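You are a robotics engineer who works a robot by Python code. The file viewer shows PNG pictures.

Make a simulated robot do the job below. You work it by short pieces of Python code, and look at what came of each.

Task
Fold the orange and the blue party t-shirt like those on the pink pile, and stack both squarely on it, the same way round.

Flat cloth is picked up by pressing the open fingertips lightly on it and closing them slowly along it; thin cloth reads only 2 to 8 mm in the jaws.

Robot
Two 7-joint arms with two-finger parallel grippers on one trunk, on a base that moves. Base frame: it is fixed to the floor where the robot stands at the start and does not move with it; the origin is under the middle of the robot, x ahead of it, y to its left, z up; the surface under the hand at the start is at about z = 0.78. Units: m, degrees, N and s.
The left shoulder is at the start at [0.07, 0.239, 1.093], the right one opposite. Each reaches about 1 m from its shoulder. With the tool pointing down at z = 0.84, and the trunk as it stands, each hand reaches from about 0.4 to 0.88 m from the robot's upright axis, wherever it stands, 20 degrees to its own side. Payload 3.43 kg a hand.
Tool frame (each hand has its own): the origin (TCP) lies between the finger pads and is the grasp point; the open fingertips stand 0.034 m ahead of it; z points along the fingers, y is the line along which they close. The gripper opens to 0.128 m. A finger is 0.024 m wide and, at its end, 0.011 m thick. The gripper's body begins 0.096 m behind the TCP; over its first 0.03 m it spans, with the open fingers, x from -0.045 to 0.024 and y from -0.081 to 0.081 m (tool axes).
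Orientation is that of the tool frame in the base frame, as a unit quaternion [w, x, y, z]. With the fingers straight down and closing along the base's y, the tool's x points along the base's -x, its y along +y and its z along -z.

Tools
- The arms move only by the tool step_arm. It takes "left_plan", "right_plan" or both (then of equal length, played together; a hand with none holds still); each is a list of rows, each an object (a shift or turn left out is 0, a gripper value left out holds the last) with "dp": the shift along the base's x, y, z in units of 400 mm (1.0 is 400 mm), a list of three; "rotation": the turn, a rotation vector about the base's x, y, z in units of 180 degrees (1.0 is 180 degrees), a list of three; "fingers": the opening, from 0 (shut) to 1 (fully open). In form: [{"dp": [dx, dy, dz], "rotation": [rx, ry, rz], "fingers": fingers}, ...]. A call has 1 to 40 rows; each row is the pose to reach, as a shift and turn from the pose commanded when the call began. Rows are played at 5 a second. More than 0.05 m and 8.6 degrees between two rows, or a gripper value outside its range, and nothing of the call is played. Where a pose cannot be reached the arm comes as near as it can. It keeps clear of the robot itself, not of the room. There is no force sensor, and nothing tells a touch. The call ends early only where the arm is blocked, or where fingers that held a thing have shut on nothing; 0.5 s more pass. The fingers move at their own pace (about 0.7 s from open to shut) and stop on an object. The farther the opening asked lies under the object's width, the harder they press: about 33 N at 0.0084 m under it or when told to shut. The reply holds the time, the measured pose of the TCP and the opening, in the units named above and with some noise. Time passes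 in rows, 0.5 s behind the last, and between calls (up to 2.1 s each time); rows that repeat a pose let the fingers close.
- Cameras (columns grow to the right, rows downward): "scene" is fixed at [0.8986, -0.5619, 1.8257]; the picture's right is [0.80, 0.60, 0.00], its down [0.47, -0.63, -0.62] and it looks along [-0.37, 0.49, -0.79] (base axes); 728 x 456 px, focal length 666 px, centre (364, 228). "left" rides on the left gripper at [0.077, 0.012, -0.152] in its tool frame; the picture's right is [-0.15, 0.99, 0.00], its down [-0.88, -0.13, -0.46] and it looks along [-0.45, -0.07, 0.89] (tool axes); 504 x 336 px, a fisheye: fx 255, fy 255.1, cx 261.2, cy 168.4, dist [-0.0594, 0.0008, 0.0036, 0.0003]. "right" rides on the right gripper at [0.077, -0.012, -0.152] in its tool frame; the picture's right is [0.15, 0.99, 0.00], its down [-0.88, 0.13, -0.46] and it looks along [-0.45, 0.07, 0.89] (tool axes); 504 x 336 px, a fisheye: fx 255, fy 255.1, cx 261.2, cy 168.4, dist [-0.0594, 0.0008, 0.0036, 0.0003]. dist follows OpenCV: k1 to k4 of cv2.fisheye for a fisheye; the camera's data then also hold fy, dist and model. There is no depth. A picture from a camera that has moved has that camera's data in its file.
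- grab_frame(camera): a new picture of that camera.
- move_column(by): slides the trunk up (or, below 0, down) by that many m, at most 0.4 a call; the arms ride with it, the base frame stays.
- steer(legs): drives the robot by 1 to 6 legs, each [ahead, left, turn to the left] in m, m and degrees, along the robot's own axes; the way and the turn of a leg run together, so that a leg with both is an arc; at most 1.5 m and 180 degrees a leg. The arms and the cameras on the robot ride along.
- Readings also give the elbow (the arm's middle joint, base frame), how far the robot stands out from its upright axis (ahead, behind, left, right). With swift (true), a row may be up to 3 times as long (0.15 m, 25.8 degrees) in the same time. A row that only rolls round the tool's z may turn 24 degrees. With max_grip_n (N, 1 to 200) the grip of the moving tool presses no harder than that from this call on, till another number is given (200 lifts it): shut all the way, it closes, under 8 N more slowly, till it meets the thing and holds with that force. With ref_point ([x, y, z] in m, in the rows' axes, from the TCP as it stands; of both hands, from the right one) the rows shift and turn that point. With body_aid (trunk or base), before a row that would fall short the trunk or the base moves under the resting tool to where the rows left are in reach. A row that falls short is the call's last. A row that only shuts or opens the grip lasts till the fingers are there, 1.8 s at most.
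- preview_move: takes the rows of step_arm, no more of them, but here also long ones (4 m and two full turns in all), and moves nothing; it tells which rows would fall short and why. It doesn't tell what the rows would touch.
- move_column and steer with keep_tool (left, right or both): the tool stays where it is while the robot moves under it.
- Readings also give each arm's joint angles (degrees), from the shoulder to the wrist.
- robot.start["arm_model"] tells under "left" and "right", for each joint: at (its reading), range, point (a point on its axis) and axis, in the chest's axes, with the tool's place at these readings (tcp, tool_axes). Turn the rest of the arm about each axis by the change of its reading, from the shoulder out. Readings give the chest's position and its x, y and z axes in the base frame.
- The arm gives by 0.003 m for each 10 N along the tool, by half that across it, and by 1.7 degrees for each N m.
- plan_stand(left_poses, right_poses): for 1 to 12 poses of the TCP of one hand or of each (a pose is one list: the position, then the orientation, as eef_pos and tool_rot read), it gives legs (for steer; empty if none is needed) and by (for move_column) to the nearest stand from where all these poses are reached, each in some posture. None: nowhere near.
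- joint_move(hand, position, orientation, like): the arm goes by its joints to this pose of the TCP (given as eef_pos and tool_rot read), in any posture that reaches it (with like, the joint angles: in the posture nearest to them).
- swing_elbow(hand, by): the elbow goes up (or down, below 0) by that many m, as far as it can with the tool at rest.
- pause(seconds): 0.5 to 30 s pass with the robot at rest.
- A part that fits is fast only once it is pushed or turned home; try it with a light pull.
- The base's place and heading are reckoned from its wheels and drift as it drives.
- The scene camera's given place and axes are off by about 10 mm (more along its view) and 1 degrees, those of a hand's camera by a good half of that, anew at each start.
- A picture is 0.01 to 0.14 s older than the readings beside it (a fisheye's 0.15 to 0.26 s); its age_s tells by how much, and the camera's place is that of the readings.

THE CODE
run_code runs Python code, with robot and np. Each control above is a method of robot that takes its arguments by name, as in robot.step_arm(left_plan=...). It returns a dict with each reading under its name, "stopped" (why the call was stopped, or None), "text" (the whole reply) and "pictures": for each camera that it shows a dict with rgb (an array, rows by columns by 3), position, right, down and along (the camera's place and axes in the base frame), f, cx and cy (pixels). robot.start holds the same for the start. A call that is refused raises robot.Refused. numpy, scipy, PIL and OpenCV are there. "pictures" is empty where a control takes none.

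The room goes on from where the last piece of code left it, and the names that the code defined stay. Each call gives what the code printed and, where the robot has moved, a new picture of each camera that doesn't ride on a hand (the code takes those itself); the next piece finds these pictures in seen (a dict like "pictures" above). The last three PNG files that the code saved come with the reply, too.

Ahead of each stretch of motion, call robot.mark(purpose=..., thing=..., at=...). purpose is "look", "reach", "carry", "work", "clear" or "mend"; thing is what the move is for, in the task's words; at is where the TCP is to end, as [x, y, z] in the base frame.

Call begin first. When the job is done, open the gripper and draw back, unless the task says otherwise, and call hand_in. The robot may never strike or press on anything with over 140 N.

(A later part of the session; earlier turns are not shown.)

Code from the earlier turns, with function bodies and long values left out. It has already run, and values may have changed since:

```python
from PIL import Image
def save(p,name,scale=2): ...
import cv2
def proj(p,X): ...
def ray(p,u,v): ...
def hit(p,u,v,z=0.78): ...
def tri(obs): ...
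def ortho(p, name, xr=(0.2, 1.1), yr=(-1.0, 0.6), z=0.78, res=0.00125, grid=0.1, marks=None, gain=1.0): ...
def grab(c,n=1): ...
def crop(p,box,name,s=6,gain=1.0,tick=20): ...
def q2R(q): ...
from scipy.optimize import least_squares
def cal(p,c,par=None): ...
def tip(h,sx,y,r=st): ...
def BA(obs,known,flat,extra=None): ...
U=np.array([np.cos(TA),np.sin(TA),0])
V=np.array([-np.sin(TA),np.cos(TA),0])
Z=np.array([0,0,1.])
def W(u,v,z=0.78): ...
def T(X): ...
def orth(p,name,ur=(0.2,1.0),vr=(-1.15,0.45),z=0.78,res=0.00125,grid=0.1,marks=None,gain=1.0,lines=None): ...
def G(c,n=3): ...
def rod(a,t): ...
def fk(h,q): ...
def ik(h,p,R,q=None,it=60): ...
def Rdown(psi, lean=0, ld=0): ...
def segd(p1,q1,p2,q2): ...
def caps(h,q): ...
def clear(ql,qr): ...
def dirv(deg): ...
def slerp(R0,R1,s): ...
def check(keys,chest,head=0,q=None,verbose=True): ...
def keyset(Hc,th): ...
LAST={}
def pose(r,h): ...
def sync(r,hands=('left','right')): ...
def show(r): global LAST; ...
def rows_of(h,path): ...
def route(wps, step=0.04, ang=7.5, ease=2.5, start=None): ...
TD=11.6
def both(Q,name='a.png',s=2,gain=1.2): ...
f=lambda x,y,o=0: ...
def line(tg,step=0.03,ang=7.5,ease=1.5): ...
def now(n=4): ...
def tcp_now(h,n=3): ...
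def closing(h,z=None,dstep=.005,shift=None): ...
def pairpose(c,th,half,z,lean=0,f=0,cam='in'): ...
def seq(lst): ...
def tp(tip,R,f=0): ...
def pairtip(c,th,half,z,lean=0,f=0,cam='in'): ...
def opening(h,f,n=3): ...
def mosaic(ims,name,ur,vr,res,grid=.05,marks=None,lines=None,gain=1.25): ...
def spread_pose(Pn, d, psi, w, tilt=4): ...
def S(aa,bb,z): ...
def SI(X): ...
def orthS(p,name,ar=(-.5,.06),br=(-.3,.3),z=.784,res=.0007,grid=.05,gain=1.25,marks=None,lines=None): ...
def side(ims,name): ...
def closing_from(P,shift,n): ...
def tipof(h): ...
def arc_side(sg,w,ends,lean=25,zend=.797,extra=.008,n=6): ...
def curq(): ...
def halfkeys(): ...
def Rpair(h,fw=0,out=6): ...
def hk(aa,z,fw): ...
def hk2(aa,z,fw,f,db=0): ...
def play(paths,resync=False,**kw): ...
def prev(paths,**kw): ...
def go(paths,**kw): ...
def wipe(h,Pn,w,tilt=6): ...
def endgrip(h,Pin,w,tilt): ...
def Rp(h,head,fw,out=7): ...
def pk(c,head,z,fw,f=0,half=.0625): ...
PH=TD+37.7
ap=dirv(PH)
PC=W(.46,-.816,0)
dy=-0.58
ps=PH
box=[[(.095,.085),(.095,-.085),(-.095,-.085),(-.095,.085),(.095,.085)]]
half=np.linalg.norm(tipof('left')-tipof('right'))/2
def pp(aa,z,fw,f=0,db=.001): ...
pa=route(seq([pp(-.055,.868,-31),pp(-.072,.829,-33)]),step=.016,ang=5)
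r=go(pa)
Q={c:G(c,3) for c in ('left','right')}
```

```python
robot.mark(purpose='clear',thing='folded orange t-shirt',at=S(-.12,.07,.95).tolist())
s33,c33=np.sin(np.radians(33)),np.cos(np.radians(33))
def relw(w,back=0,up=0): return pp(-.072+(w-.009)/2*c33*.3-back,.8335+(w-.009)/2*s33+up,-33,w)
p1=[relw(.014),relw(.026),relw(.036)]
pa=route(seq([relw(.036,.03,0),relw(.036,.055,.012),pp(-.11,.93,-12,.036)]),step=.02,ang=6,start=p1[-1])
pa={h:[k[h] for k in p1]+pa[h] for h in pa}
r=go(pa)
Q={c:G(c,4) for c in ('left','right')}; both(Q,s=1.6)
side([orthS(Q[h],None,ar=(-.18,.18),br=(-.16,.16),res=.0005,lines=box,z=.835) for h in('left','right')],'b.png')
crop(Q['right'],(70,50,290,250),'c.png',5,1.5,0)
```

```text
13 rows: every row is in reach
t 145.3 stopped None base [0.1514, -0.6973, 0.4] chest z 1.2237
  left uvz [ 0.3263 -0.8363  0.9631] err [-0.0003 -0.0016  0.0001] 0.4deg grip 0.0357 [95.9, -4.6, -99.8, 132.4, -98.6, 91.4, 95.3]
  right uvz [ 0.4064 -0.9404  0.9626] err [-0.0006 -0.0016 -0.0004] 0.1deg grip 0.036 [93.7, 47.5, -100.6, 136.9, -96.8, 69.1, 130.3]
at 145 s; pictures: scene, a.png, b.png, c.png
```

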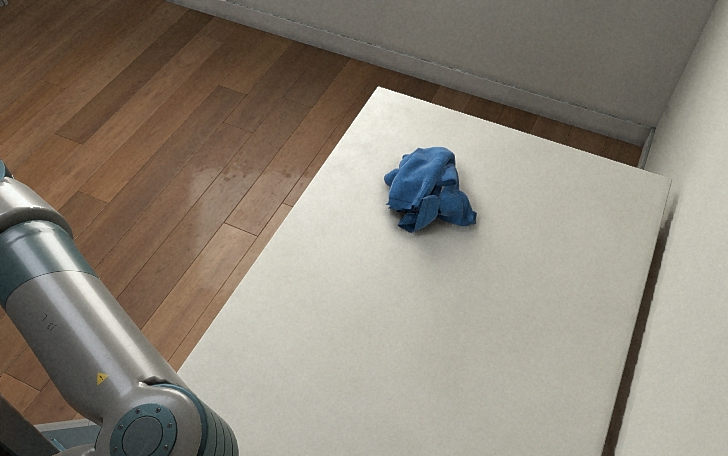

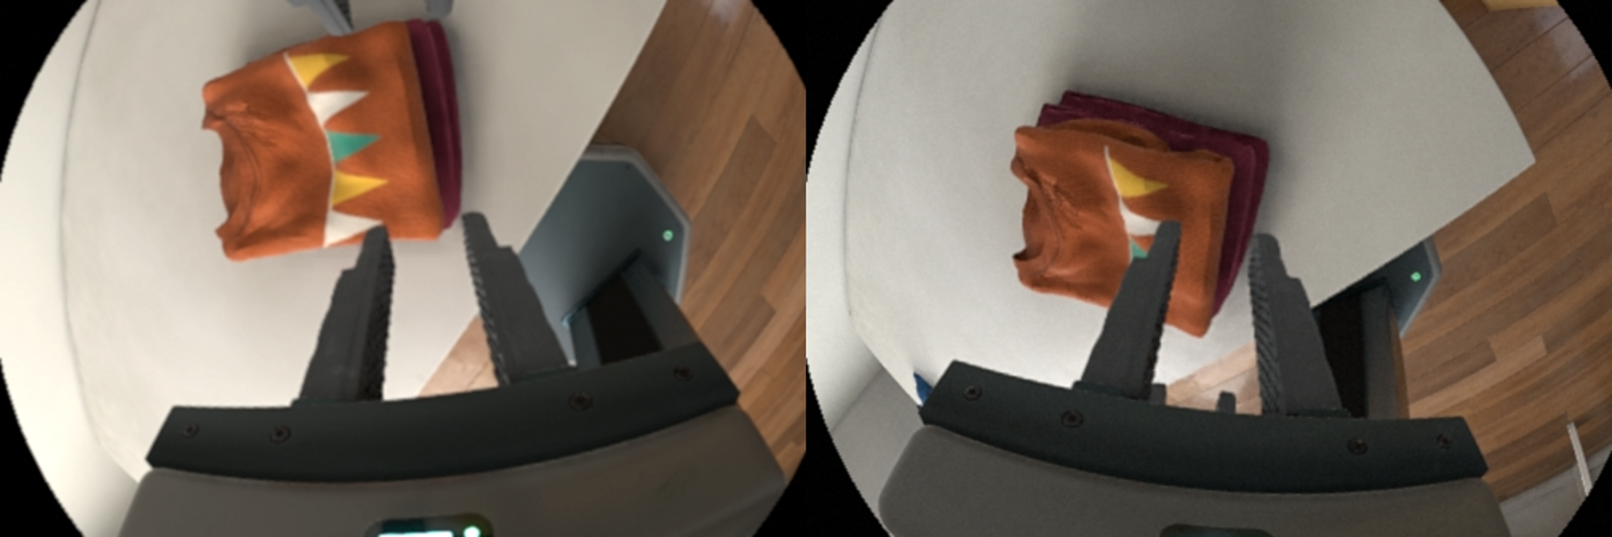

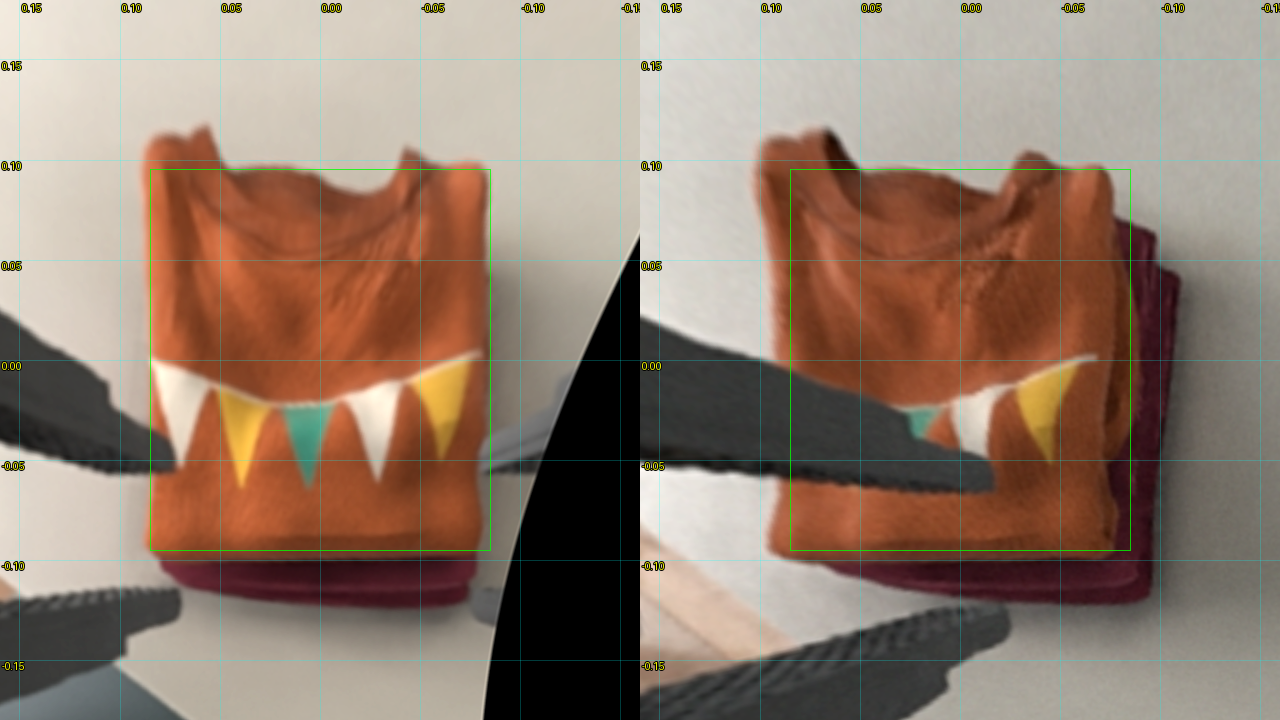

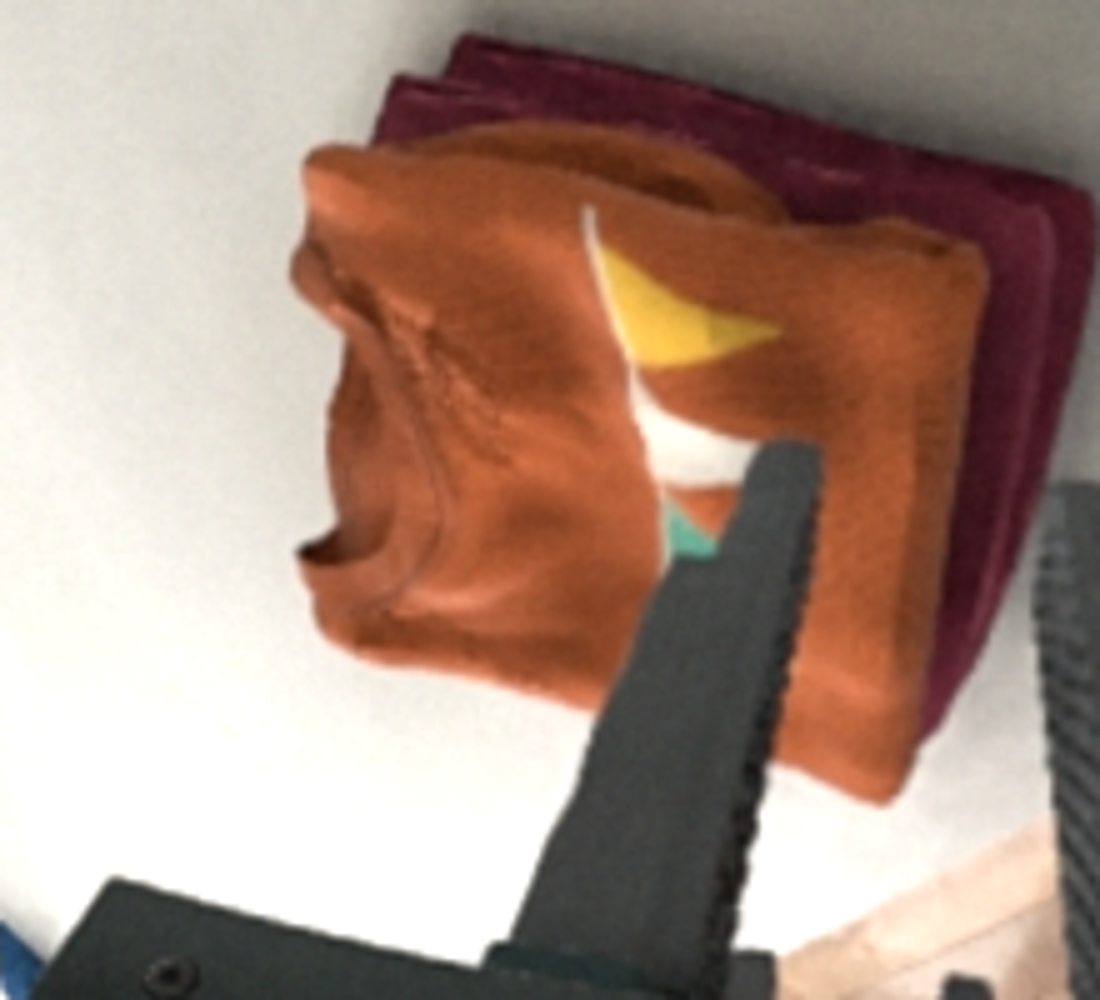

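```python
SC=Q['scene'] if 'scene' in Q else G('scene',1)
print('left wall',T(hit(SC,285,38,0)),T(hit(SC,640,168,0)))
B=np.array([*LAST['robot x, y, heading'][:2],0])
robot.mark(purpose='reach',thing='blue t-shirt',at=[0.42,0.2,1.02])
pa=route({'left':[(B+[.38,.08,1.03],Rdown(-90),.08),(B+[.40,.24,1.03],Rdown(-150),.1)],
          'right':[(B+[.46,-.22,1.0],Rdown(-25),.05),(B+[.64,-.35,.95],Rdown(0),.06)]},step=.045,ang=8.2)
r=go(pa)
r=robot.steer(legs=[[-0.10,0.665,0]]); sync(r); show(r)
Q={c:G(c,5) for c in ('left','right','scene')}; both(Q,s=1.6)
crop(Q['left'],(150,40,400,260),'b.png',4,1.5,20)
crop(Q['right'],(370,60,504,220),'c.png',7,1.6,0)
```

```text
left wall [-0.6146  1.3427  0.    ] [0.9805 1.24   0.    ]
16 rows: every row is in reach
t 150.0 stopped None base [0.1514, -0.6973, 0.4] chest z 1.2234
  left uvz [ 0.448  -0.5607  1.0303] err [-0.0002 -0.0019  0.0003] 0.1deg grip 0.1008 [96.3, 54.4, -88.2, 141.1, -82.5, 91.4, -63.5]
  right uvz [ 0.5644 -1.186   0.9503] err [-0.0002 -0.001   0.0003] 0.2deg grip 0.0579 [95.1, 51.1, -103.1, 93.5, -87.4, 80.6, 42.2]
t 154.2 stopped None base [0.0373, -0.0217, 1.4] chest z 1.2234
  left uvz [0.4684 0.1316 1.0304] err [0. 0. 0.] 0.0deg grip 0.1008 [96.3, 54.5, -88.2, 141.1, -82.5, 91.4, -63.5]
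  right uvz [ 0.5963 -0.4916  0.9507] err [0. 0. 0.] 0.0deg grip 0.0579 [95.1, 51.1, -103.1, 93.5, -87.4, 80.6, 42.2]
at 154 s; pictures: scene, a.png, b.png, c.png
```

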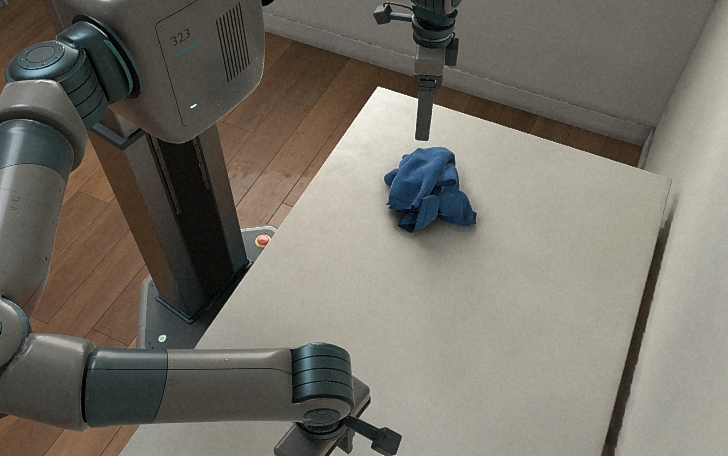

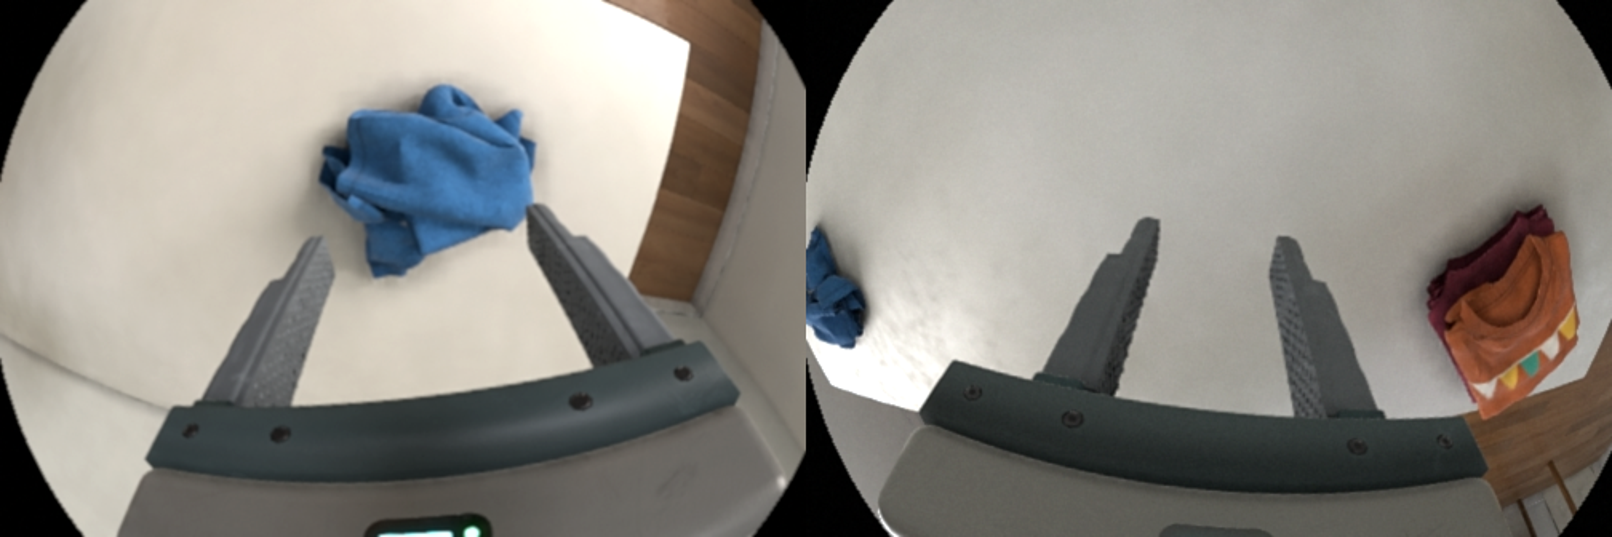

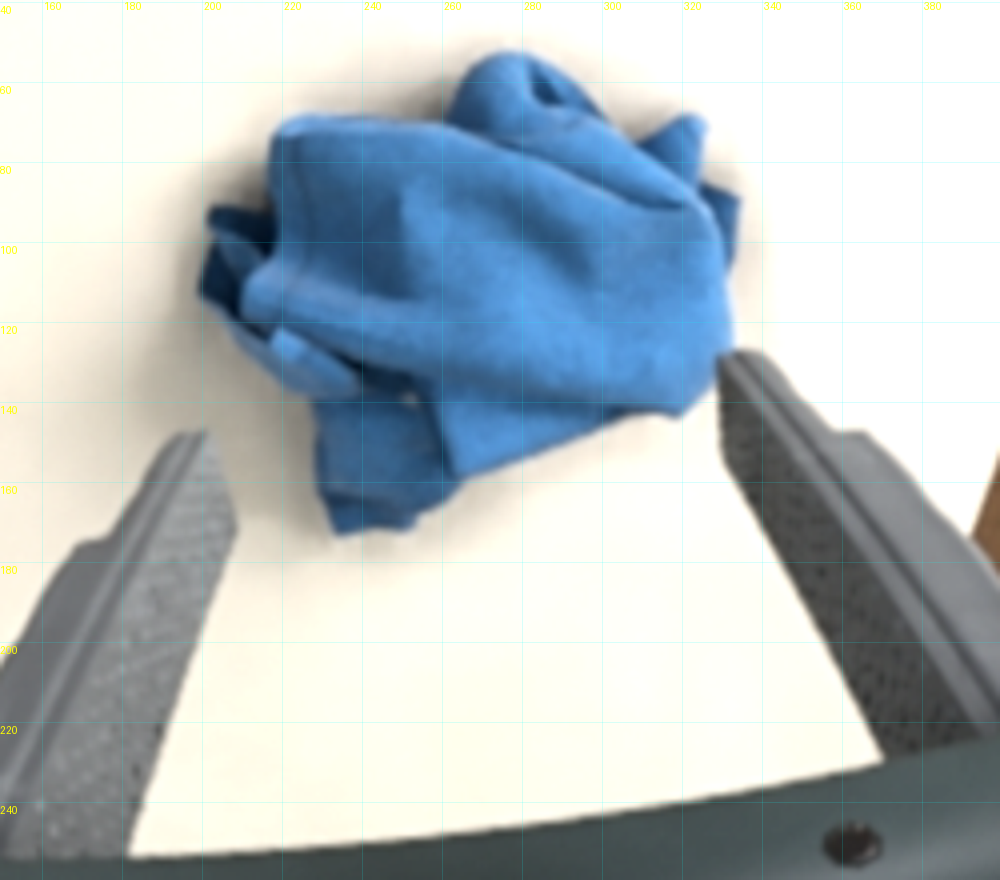

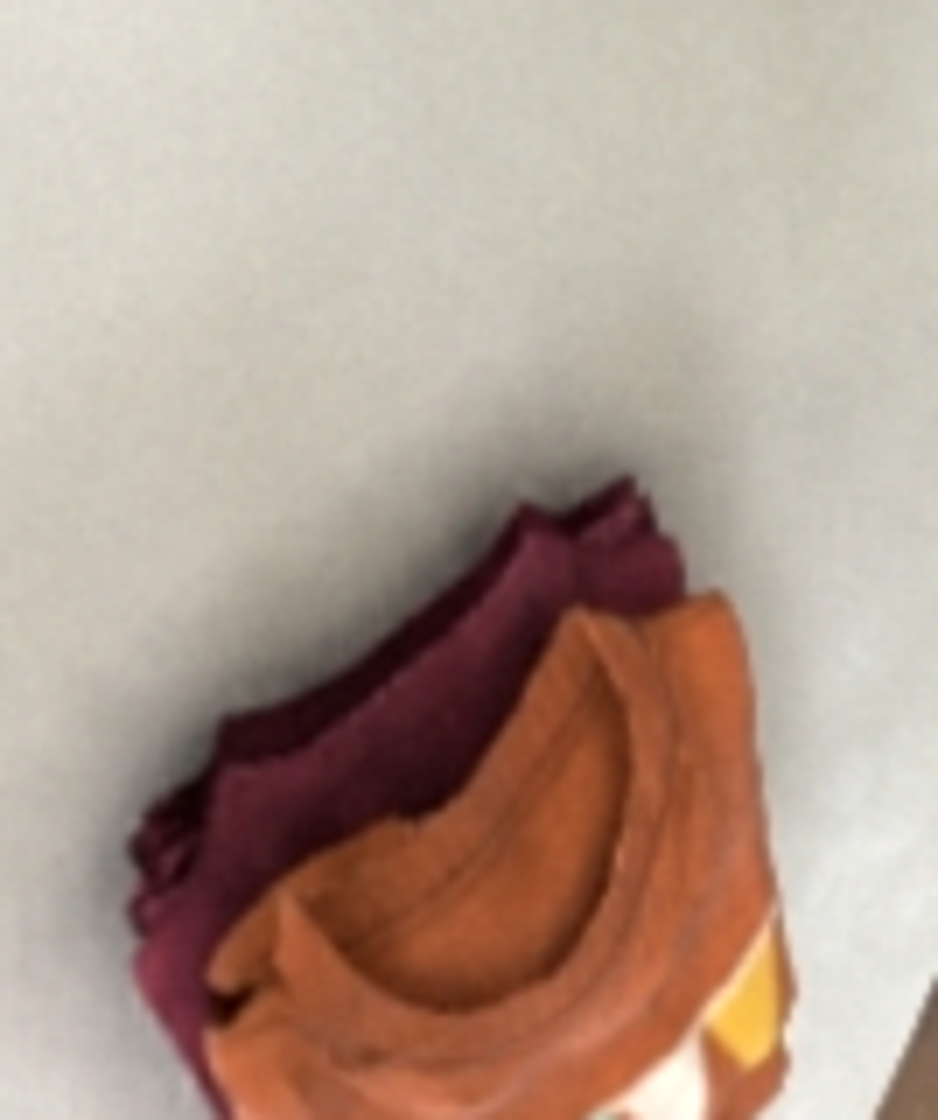

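```python
def persp(p,target,name,fov=24,size=900,gain=1.6,gam=.75):
    d=target-p['position']; d/=np.linalg.norm(d); rt=np.cross(d,Z); rt/=np.linalg.norm(rt); dn=np.cross(d,rt)
    t=np.tan(np.radians(fov)); g=np.linspace(-t,t,size); X,Y=np.meshgrid(g,g[size//8:-size//8])
    uv=proj(p,p['position']+d+X[...,None]*rt+Y[...,None]*dn).astype(np.float32)
    im=cv2.remap(p['rgb'],uv[...,0],uv[...,1],cv2.INTER_LANCZOS4)
    I=Image.fromarray(np.clip(255*(im/255.*gain)**gam,0,255).astype(np.uint8))
    if name: I.save(name)
    return I
Qs=G('right',12)
persp(Qs,S(0.02,0,.83),'a.png',fov=20,size=1200,gain=1.3,gam=.7)
print(SI(Qs['position']))
orth(Qs,'b.png',z=.78)
```

```text
[0.3683 0.117  1.1032]
at 154 s; pictures: a.png, b.png
```

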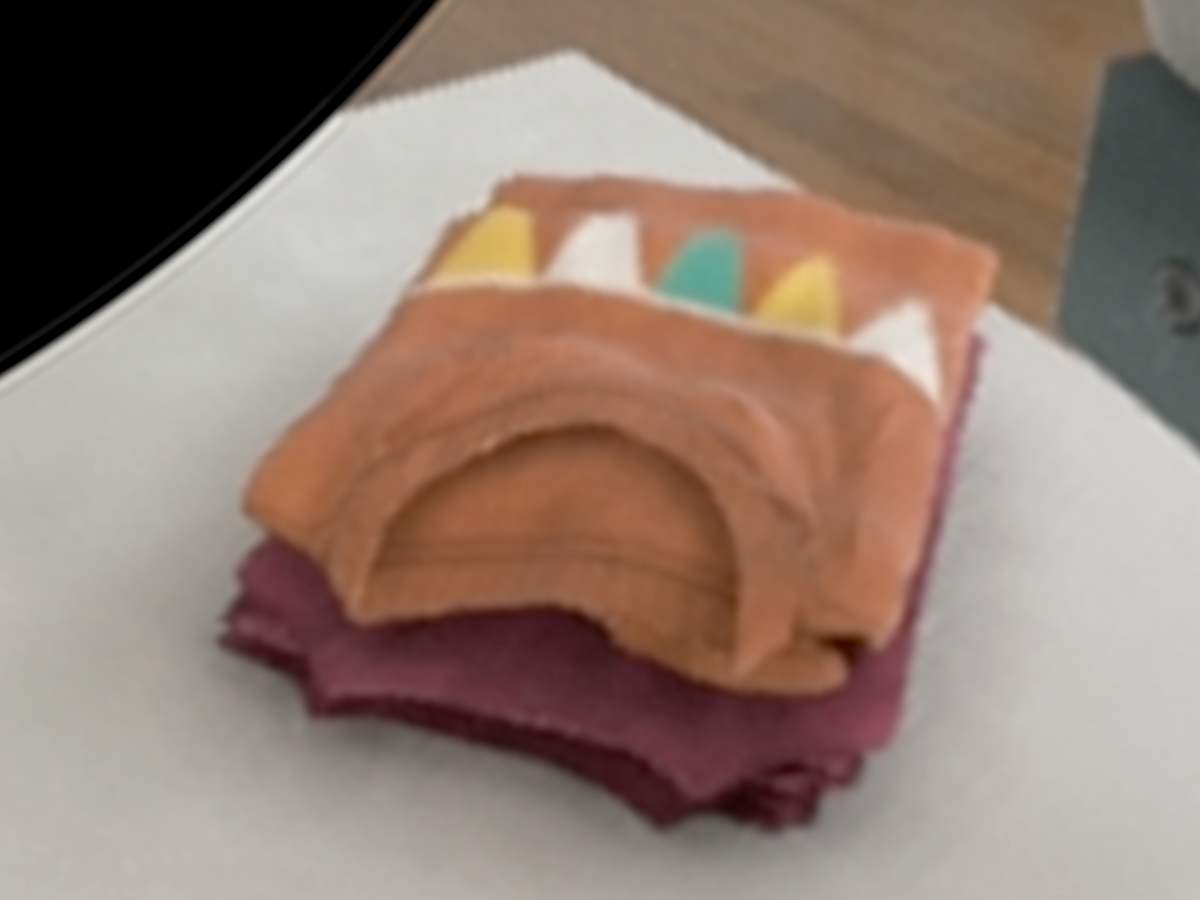

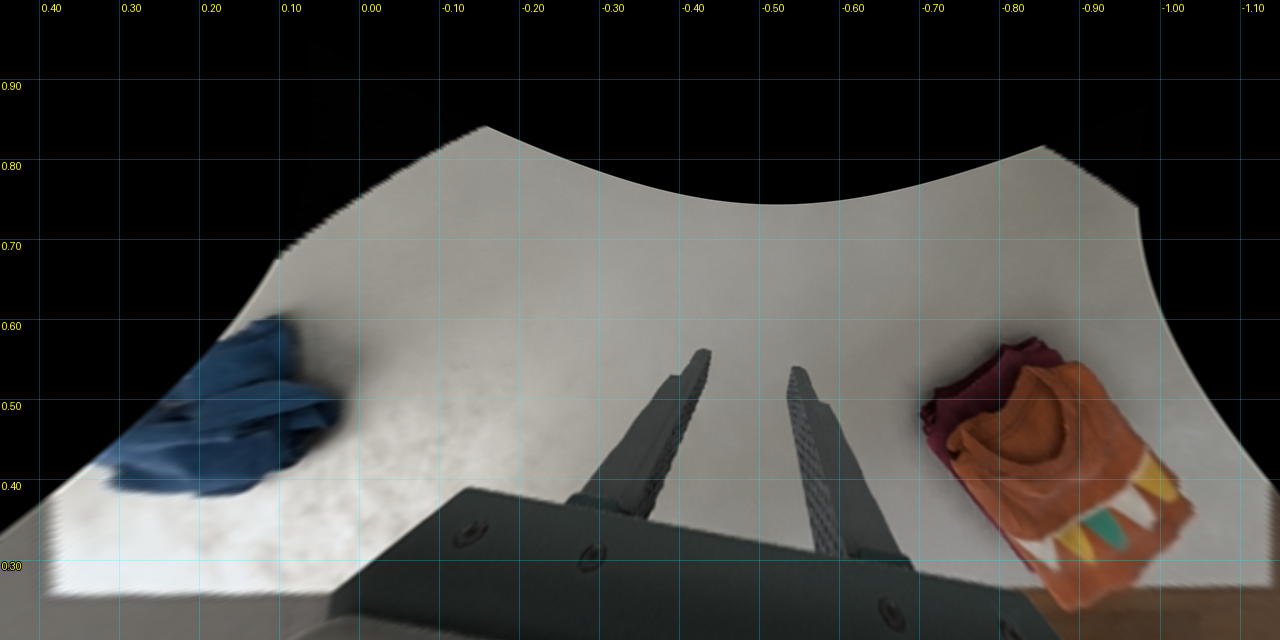

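```python
Qb={c:G(c,10) for c in ('left','scene')}
persp(Qb['left'],W(.49,.12,.83),'a.png',fov=20,size=1200,gain=1.3,gam=.8)
persp(Qb['scene'],W(.49,.11,.82),'b.png',fov=5.5,size=1200,gain=1.6,gam=.75)
persp(Qs,W(.49,.11,.82),'c.png',fov=12,size=1000,gain=1.6,gam=.7)
```

```text
at 154 s; pictures: a.png, b.png, c.png
```

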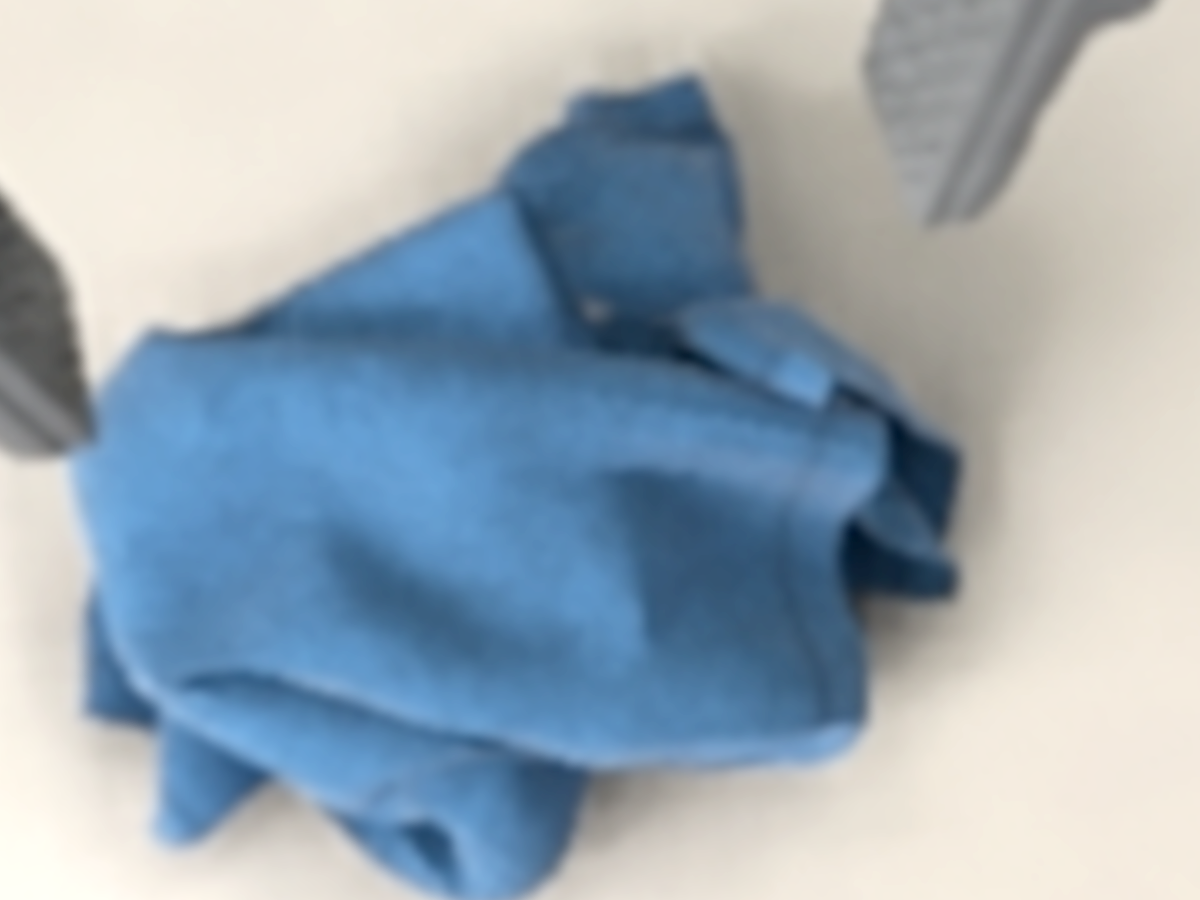

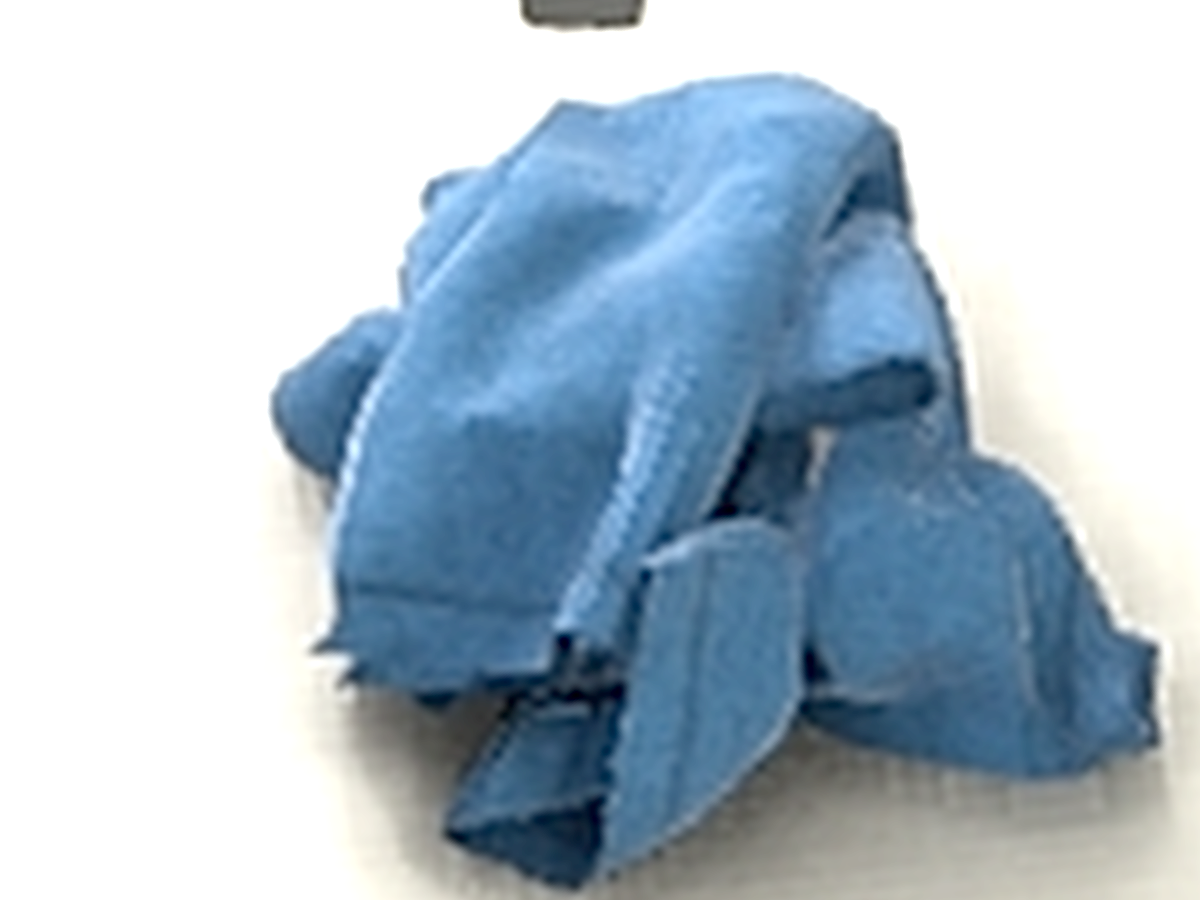

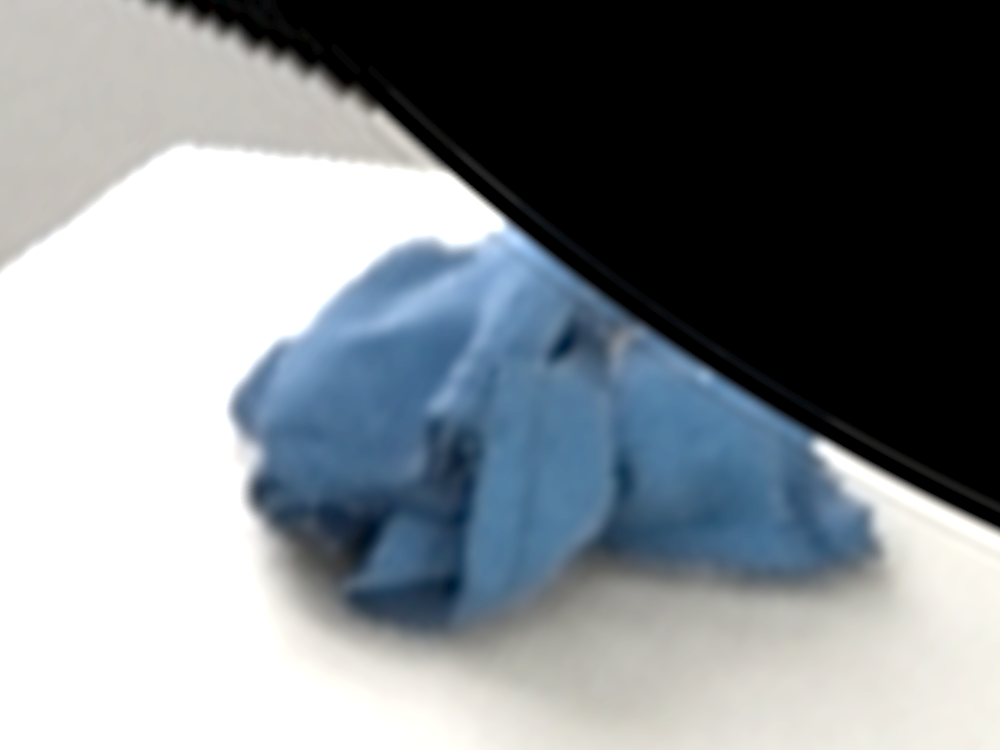

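```python
robot.mark(purpose='reach',thing='blue t-shirt, hem',at=W(.49,-.03,.92).tolist())
pa=route({'right':[tp(W(.53,-.25,.92),Rdown(-45,8,TD-90),.09),tp(W(.485,-.01,.885),Rdown(TD-90,15,TD-90),.11)]},step=.045,ang=8.2)
r=go(pa)
Qr=G('right',8)
persp(Qr,W(.49,.09,.815),'a.png',fov=30,size=1300,gain=1.6,gam=.7)
crop(Qr,(120,60,400,270),'b.png',5,1.8,20)
```

```text
14 rows: every row is in reach
t 158.9 stopped None base [0.0373, -0.0217, 1.4] chest z 1.2232
  left uvz [0.4689 0.1323 1.0301] err [ 0.0005  0.0007 -0.0003] 0.2deg grip 0.1008 [96.3, 54.4, -88.2, 141.1, -82.4, 91.4, -63.5]
  right uvz [ 0.485  -0.0191  0.9175] err [-0.     -0.0003 -0.0003] 0.1deg grip 0.1098 [55.7, 8.4, -64.5, 115.4, -114.1, 104.7, 172.6]
at 159 s; pictures: scene, a.png, b.png
```

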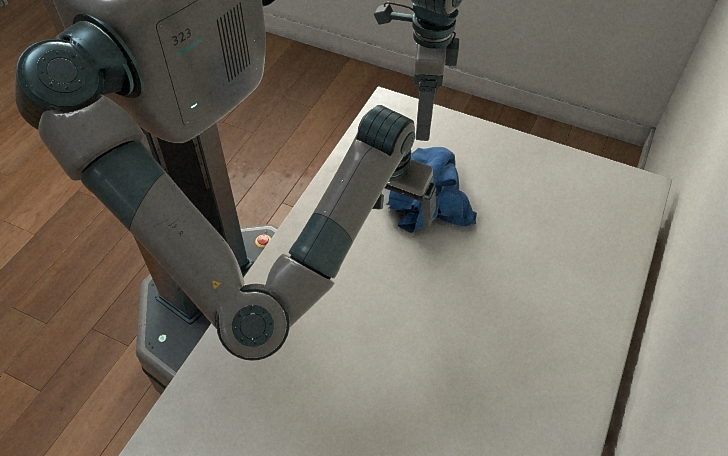

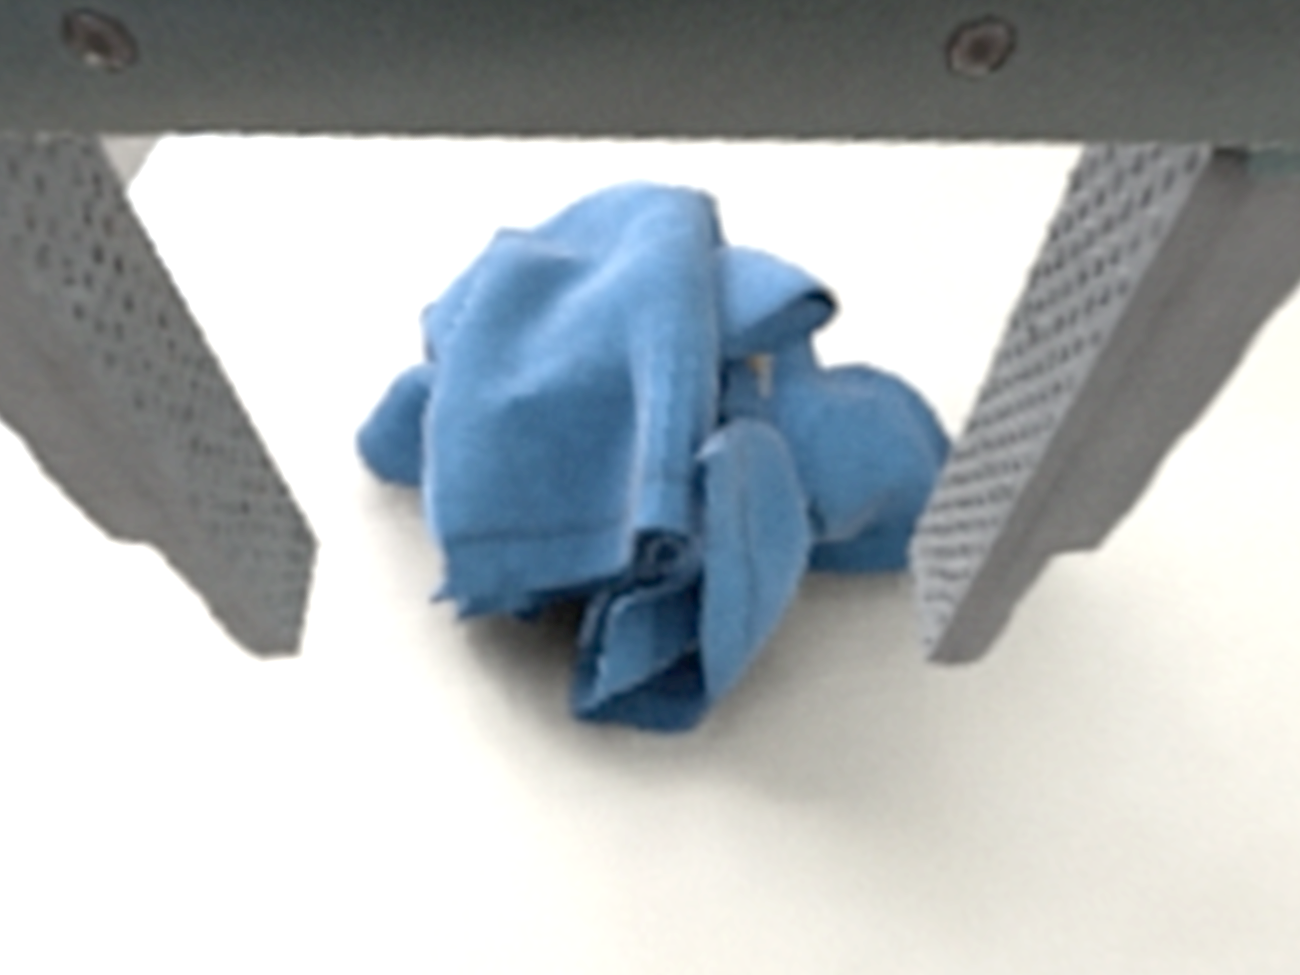

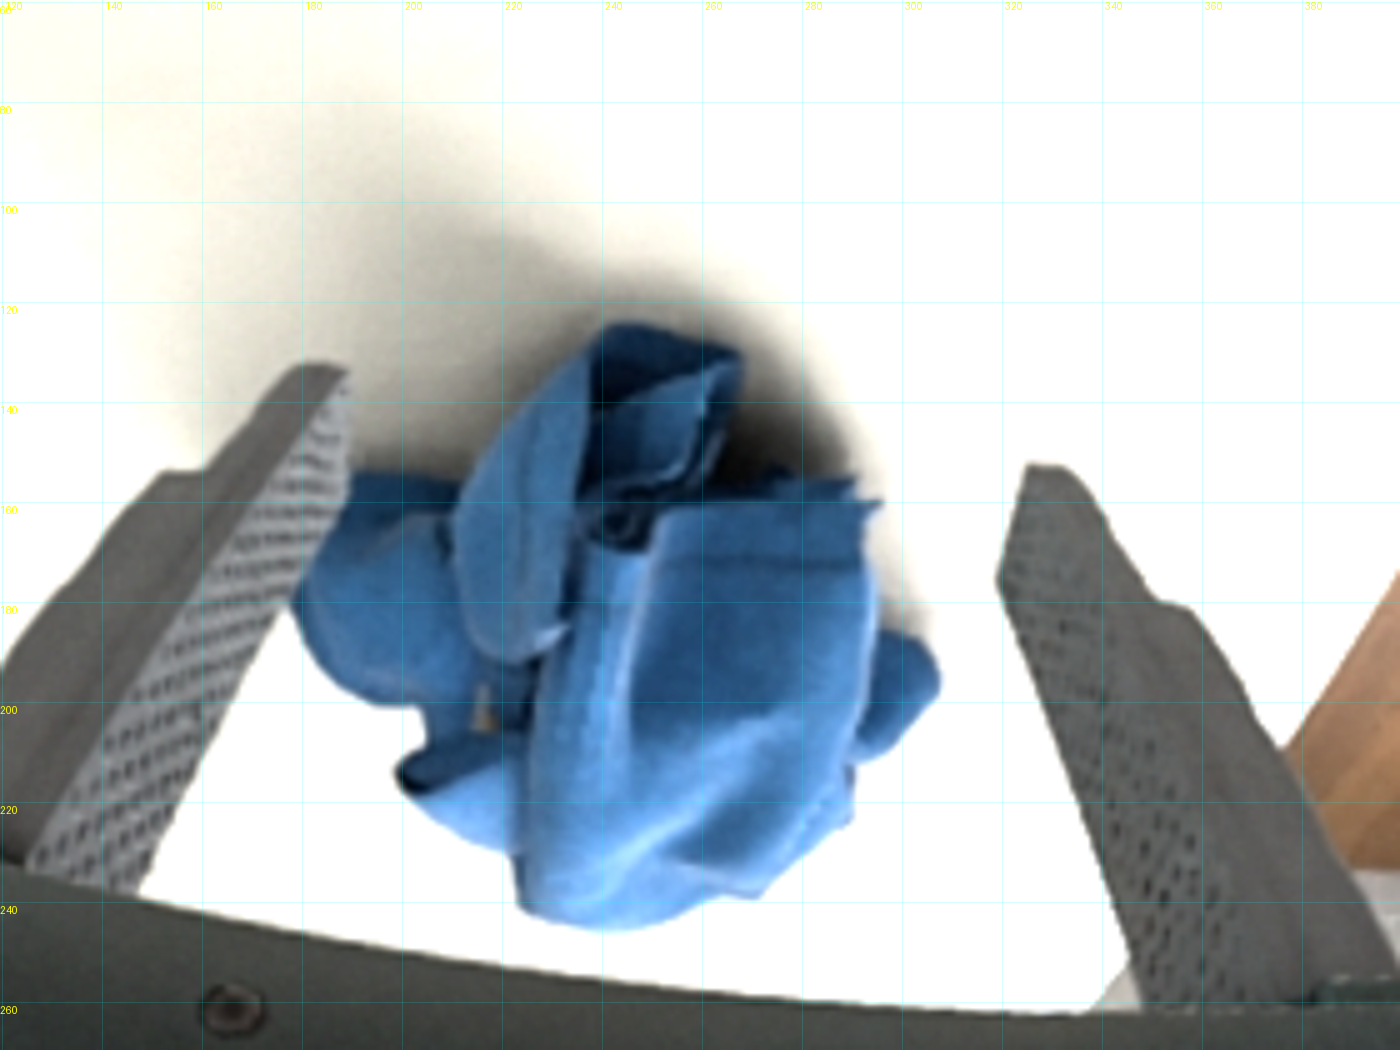

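```python
def unpersp(p,target,fov,size,x,y):
    d=target-p['position']; d/=np.linalg.norm(d); rt=np.cross(d,Z); rt/=np.linalg.norm(rt); dn=np.cross(d,rt)
    t=np.tan(np.radians(fov)); X=(2*x/(size-1)-1)*t; Y=(2*(y+size//8)/(size-1)-1)*t
    return proj(p,p['position']+d+X*rt+Y*dn)
fl=lambda x,y:(Qb['left'],*unpersp(Qb['left'],W(.49,.12,.83),20,1200,x,y))
fs=lambda x,y:(Qb['scene'],*unpersp(Qb['scene'],W(.49,.11,.82),5.5,1200,x,y))
fr=lambda x,y:(Qr,*unpersp(Qr,W(.49,.09,.815),30,1300,x,y))
for n,l,s_,r_ in(('cornerB',(822,408),(640,570),(697,457)),('band top',(735,303),(770,525),(765,425)),('loop low',(960,455),(585,885),(700,725)),('loop near',(955,595),(445,832),(572,712)),('A tip',(850,745),(315,652),(432,600)),('fold tip',(510,188),(925,360),(825,292)),('ripple',(888,450),(580,632),(660,528))):
    X,e=tri([fl(*l),fr(*r_)]); print(n,T(X),e,'scene off',np.round(proj(Qb['scene'],X)-fs(*s_)[1:],1))
orth(Qb['left'],'a.png',ur=(.2,.75),vr=(-.15,.45),res=.0006,grid=.05)
```

```text
cornerB [0.5009 0.0729 0.8426] [array([0.1, 1.2]), array([ 1.5, -0.3])] scene off [-4.4 -6.3]
band top [0.5225 0.092  0.8382] [array([-0. , -0.7]), array([-0.8,  0.2])] scene off [-5.3 -4.4]
loop low [0.5059 0.0305 0.7852] [array([-0.1, -0.9]), array([-1.2,  0.3])] scene off [-2.8 -5.6]
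loop near [0.4707 0.032  0.7877] [array([-0.1, -0.3]), array([-0.5,  0.1])] scene off [-4.1 -5.7]
A tip [0.4312 0.0583 0.8021] [array([-0.1, -0.5]), array([-0.6,  0.1])] scene off [-4.3 -5.1]
fold tip [0.543  0.1435 0.8462] [array([ 0. , -0.7]), array([-0.7,  0.2])] scene off [-4.6 -5. ]
ripple [0.4932 0.0567 0.8337] [array([-0., -0.]), array([-0.,  0.])] scene off [-4.3 -5.1]
at 159 s; pictures: a.png
```

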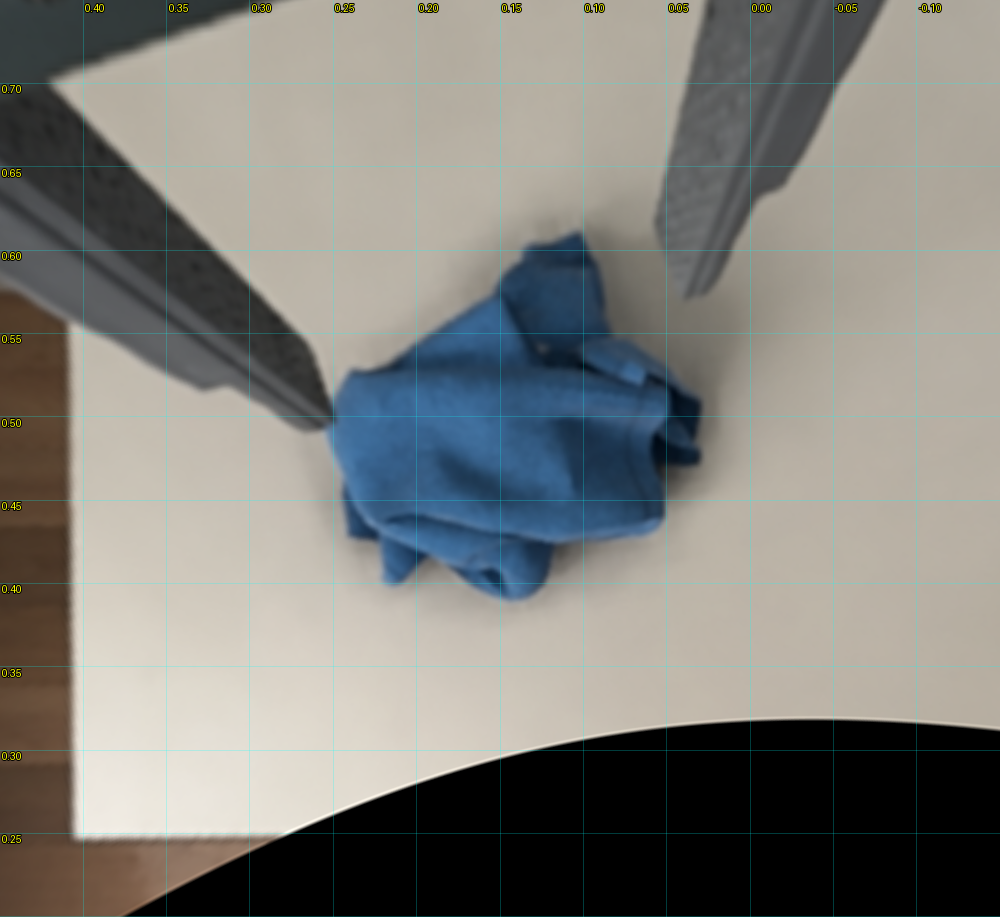

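```python
DR=np.zeros(3)
def drift(p,dr=None):
    dr=DR if dr is None else dr
    R=rod(Z,dr[2]); q=dict(p); q['position']=R@p['position']+dr[0]*U+dr[1]*V
    for k in('right','down','along'): q[k]=R@p[k]
    return q
pts=[]
for l,s_,r_ in(((822,408),(640,570),(697,457)),((735,303),(770,525),(765,425)),((955,595),(445,832),(572,712)),((850,745),(315,652),(432,600)),((510,188),(925,360),(825,292)),((888,450),(580,632),(660,528))):
    pts.append((tri([fl(*l),fr(*r_)])[0],np.array(fs(*s_)[1:])))
pts.append((W(.246,.405),proj(Qb['scene'],W(.266,.396))))
f_=lambda x:np.r_[np.concatenate([proj(drift(Qb['scene'],x),X)-uv for X,uv in pts]),(x[2]-.011)/.003]
s=least_squares(f_,np.zeros(3),x_scale=.01); DR=s.x; print(DR,np.round(s.fun,1))
def G(c,n=3):
    p=cal(grab(c,n),c); return drift(p) if c=='scene' else p
nB=.66*U-.75*V; hB=TD-48.6; M=W(.510,.081,0)
RB=Rdown(hB-90,12,hB+180)
robot.mark(purpose='reach',thing='blue t-shirt, hem corner',at=(M+Z*.856).tolist())
pa=route({'left':[tp(W(.48,.12,.97),Rdown(-142,4,hB+180),.07),tp(M+.005*nB+Z*.87,RB,.04)],
          'right':[tp(W(.50,-.17,.92),Rdown(-45,8,TD-90),.08),tp(W(.52,-.30,.98),Rdown(10),.06)]},step=.04,ang=8.2)
r=go(pa)
Q={c:G(c,4) for c in ('left','right','scene')}
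crop(Q['left'],(150,70,380,260),'a.png',5,1.6,0)
persp(Q['scene'],W(.5,.09,.83),'b.png',fov=5.5,size=1000,gain=1.6,gam=.75)
```

```text
[-0.013   0.0033  0.0112] [ 0.2 -0.9 -0.6  1.1  0.1 -0.4  0.1 -0.1  0.4  0.5  0.2  0.4 -0.5 -1.   0.1]
14 rows: every row is in reach
t 162.9 stopped None base [0.0373, -0.0217, 1.4] chest z 1.2236
  left uvz [0.5087 0.0812 0.9038] err [ 0.0001 -0.0014  0.0005] 0.2deg grip 0.0402 [79.0, 51.8, -94.4, 137.8, -113.6, 78.5, -40.2]
  right uvz [ 0.5195 -0.3003  1.014 ] err [-0.0005 -0.0003  0.    ] 0.4deg grip 0.0603 [83.6, 40.9, -76.8, 117.9, -90.1, 100.1, 67.9]
at 163 s; pictures: scene, a.png, b.png
```

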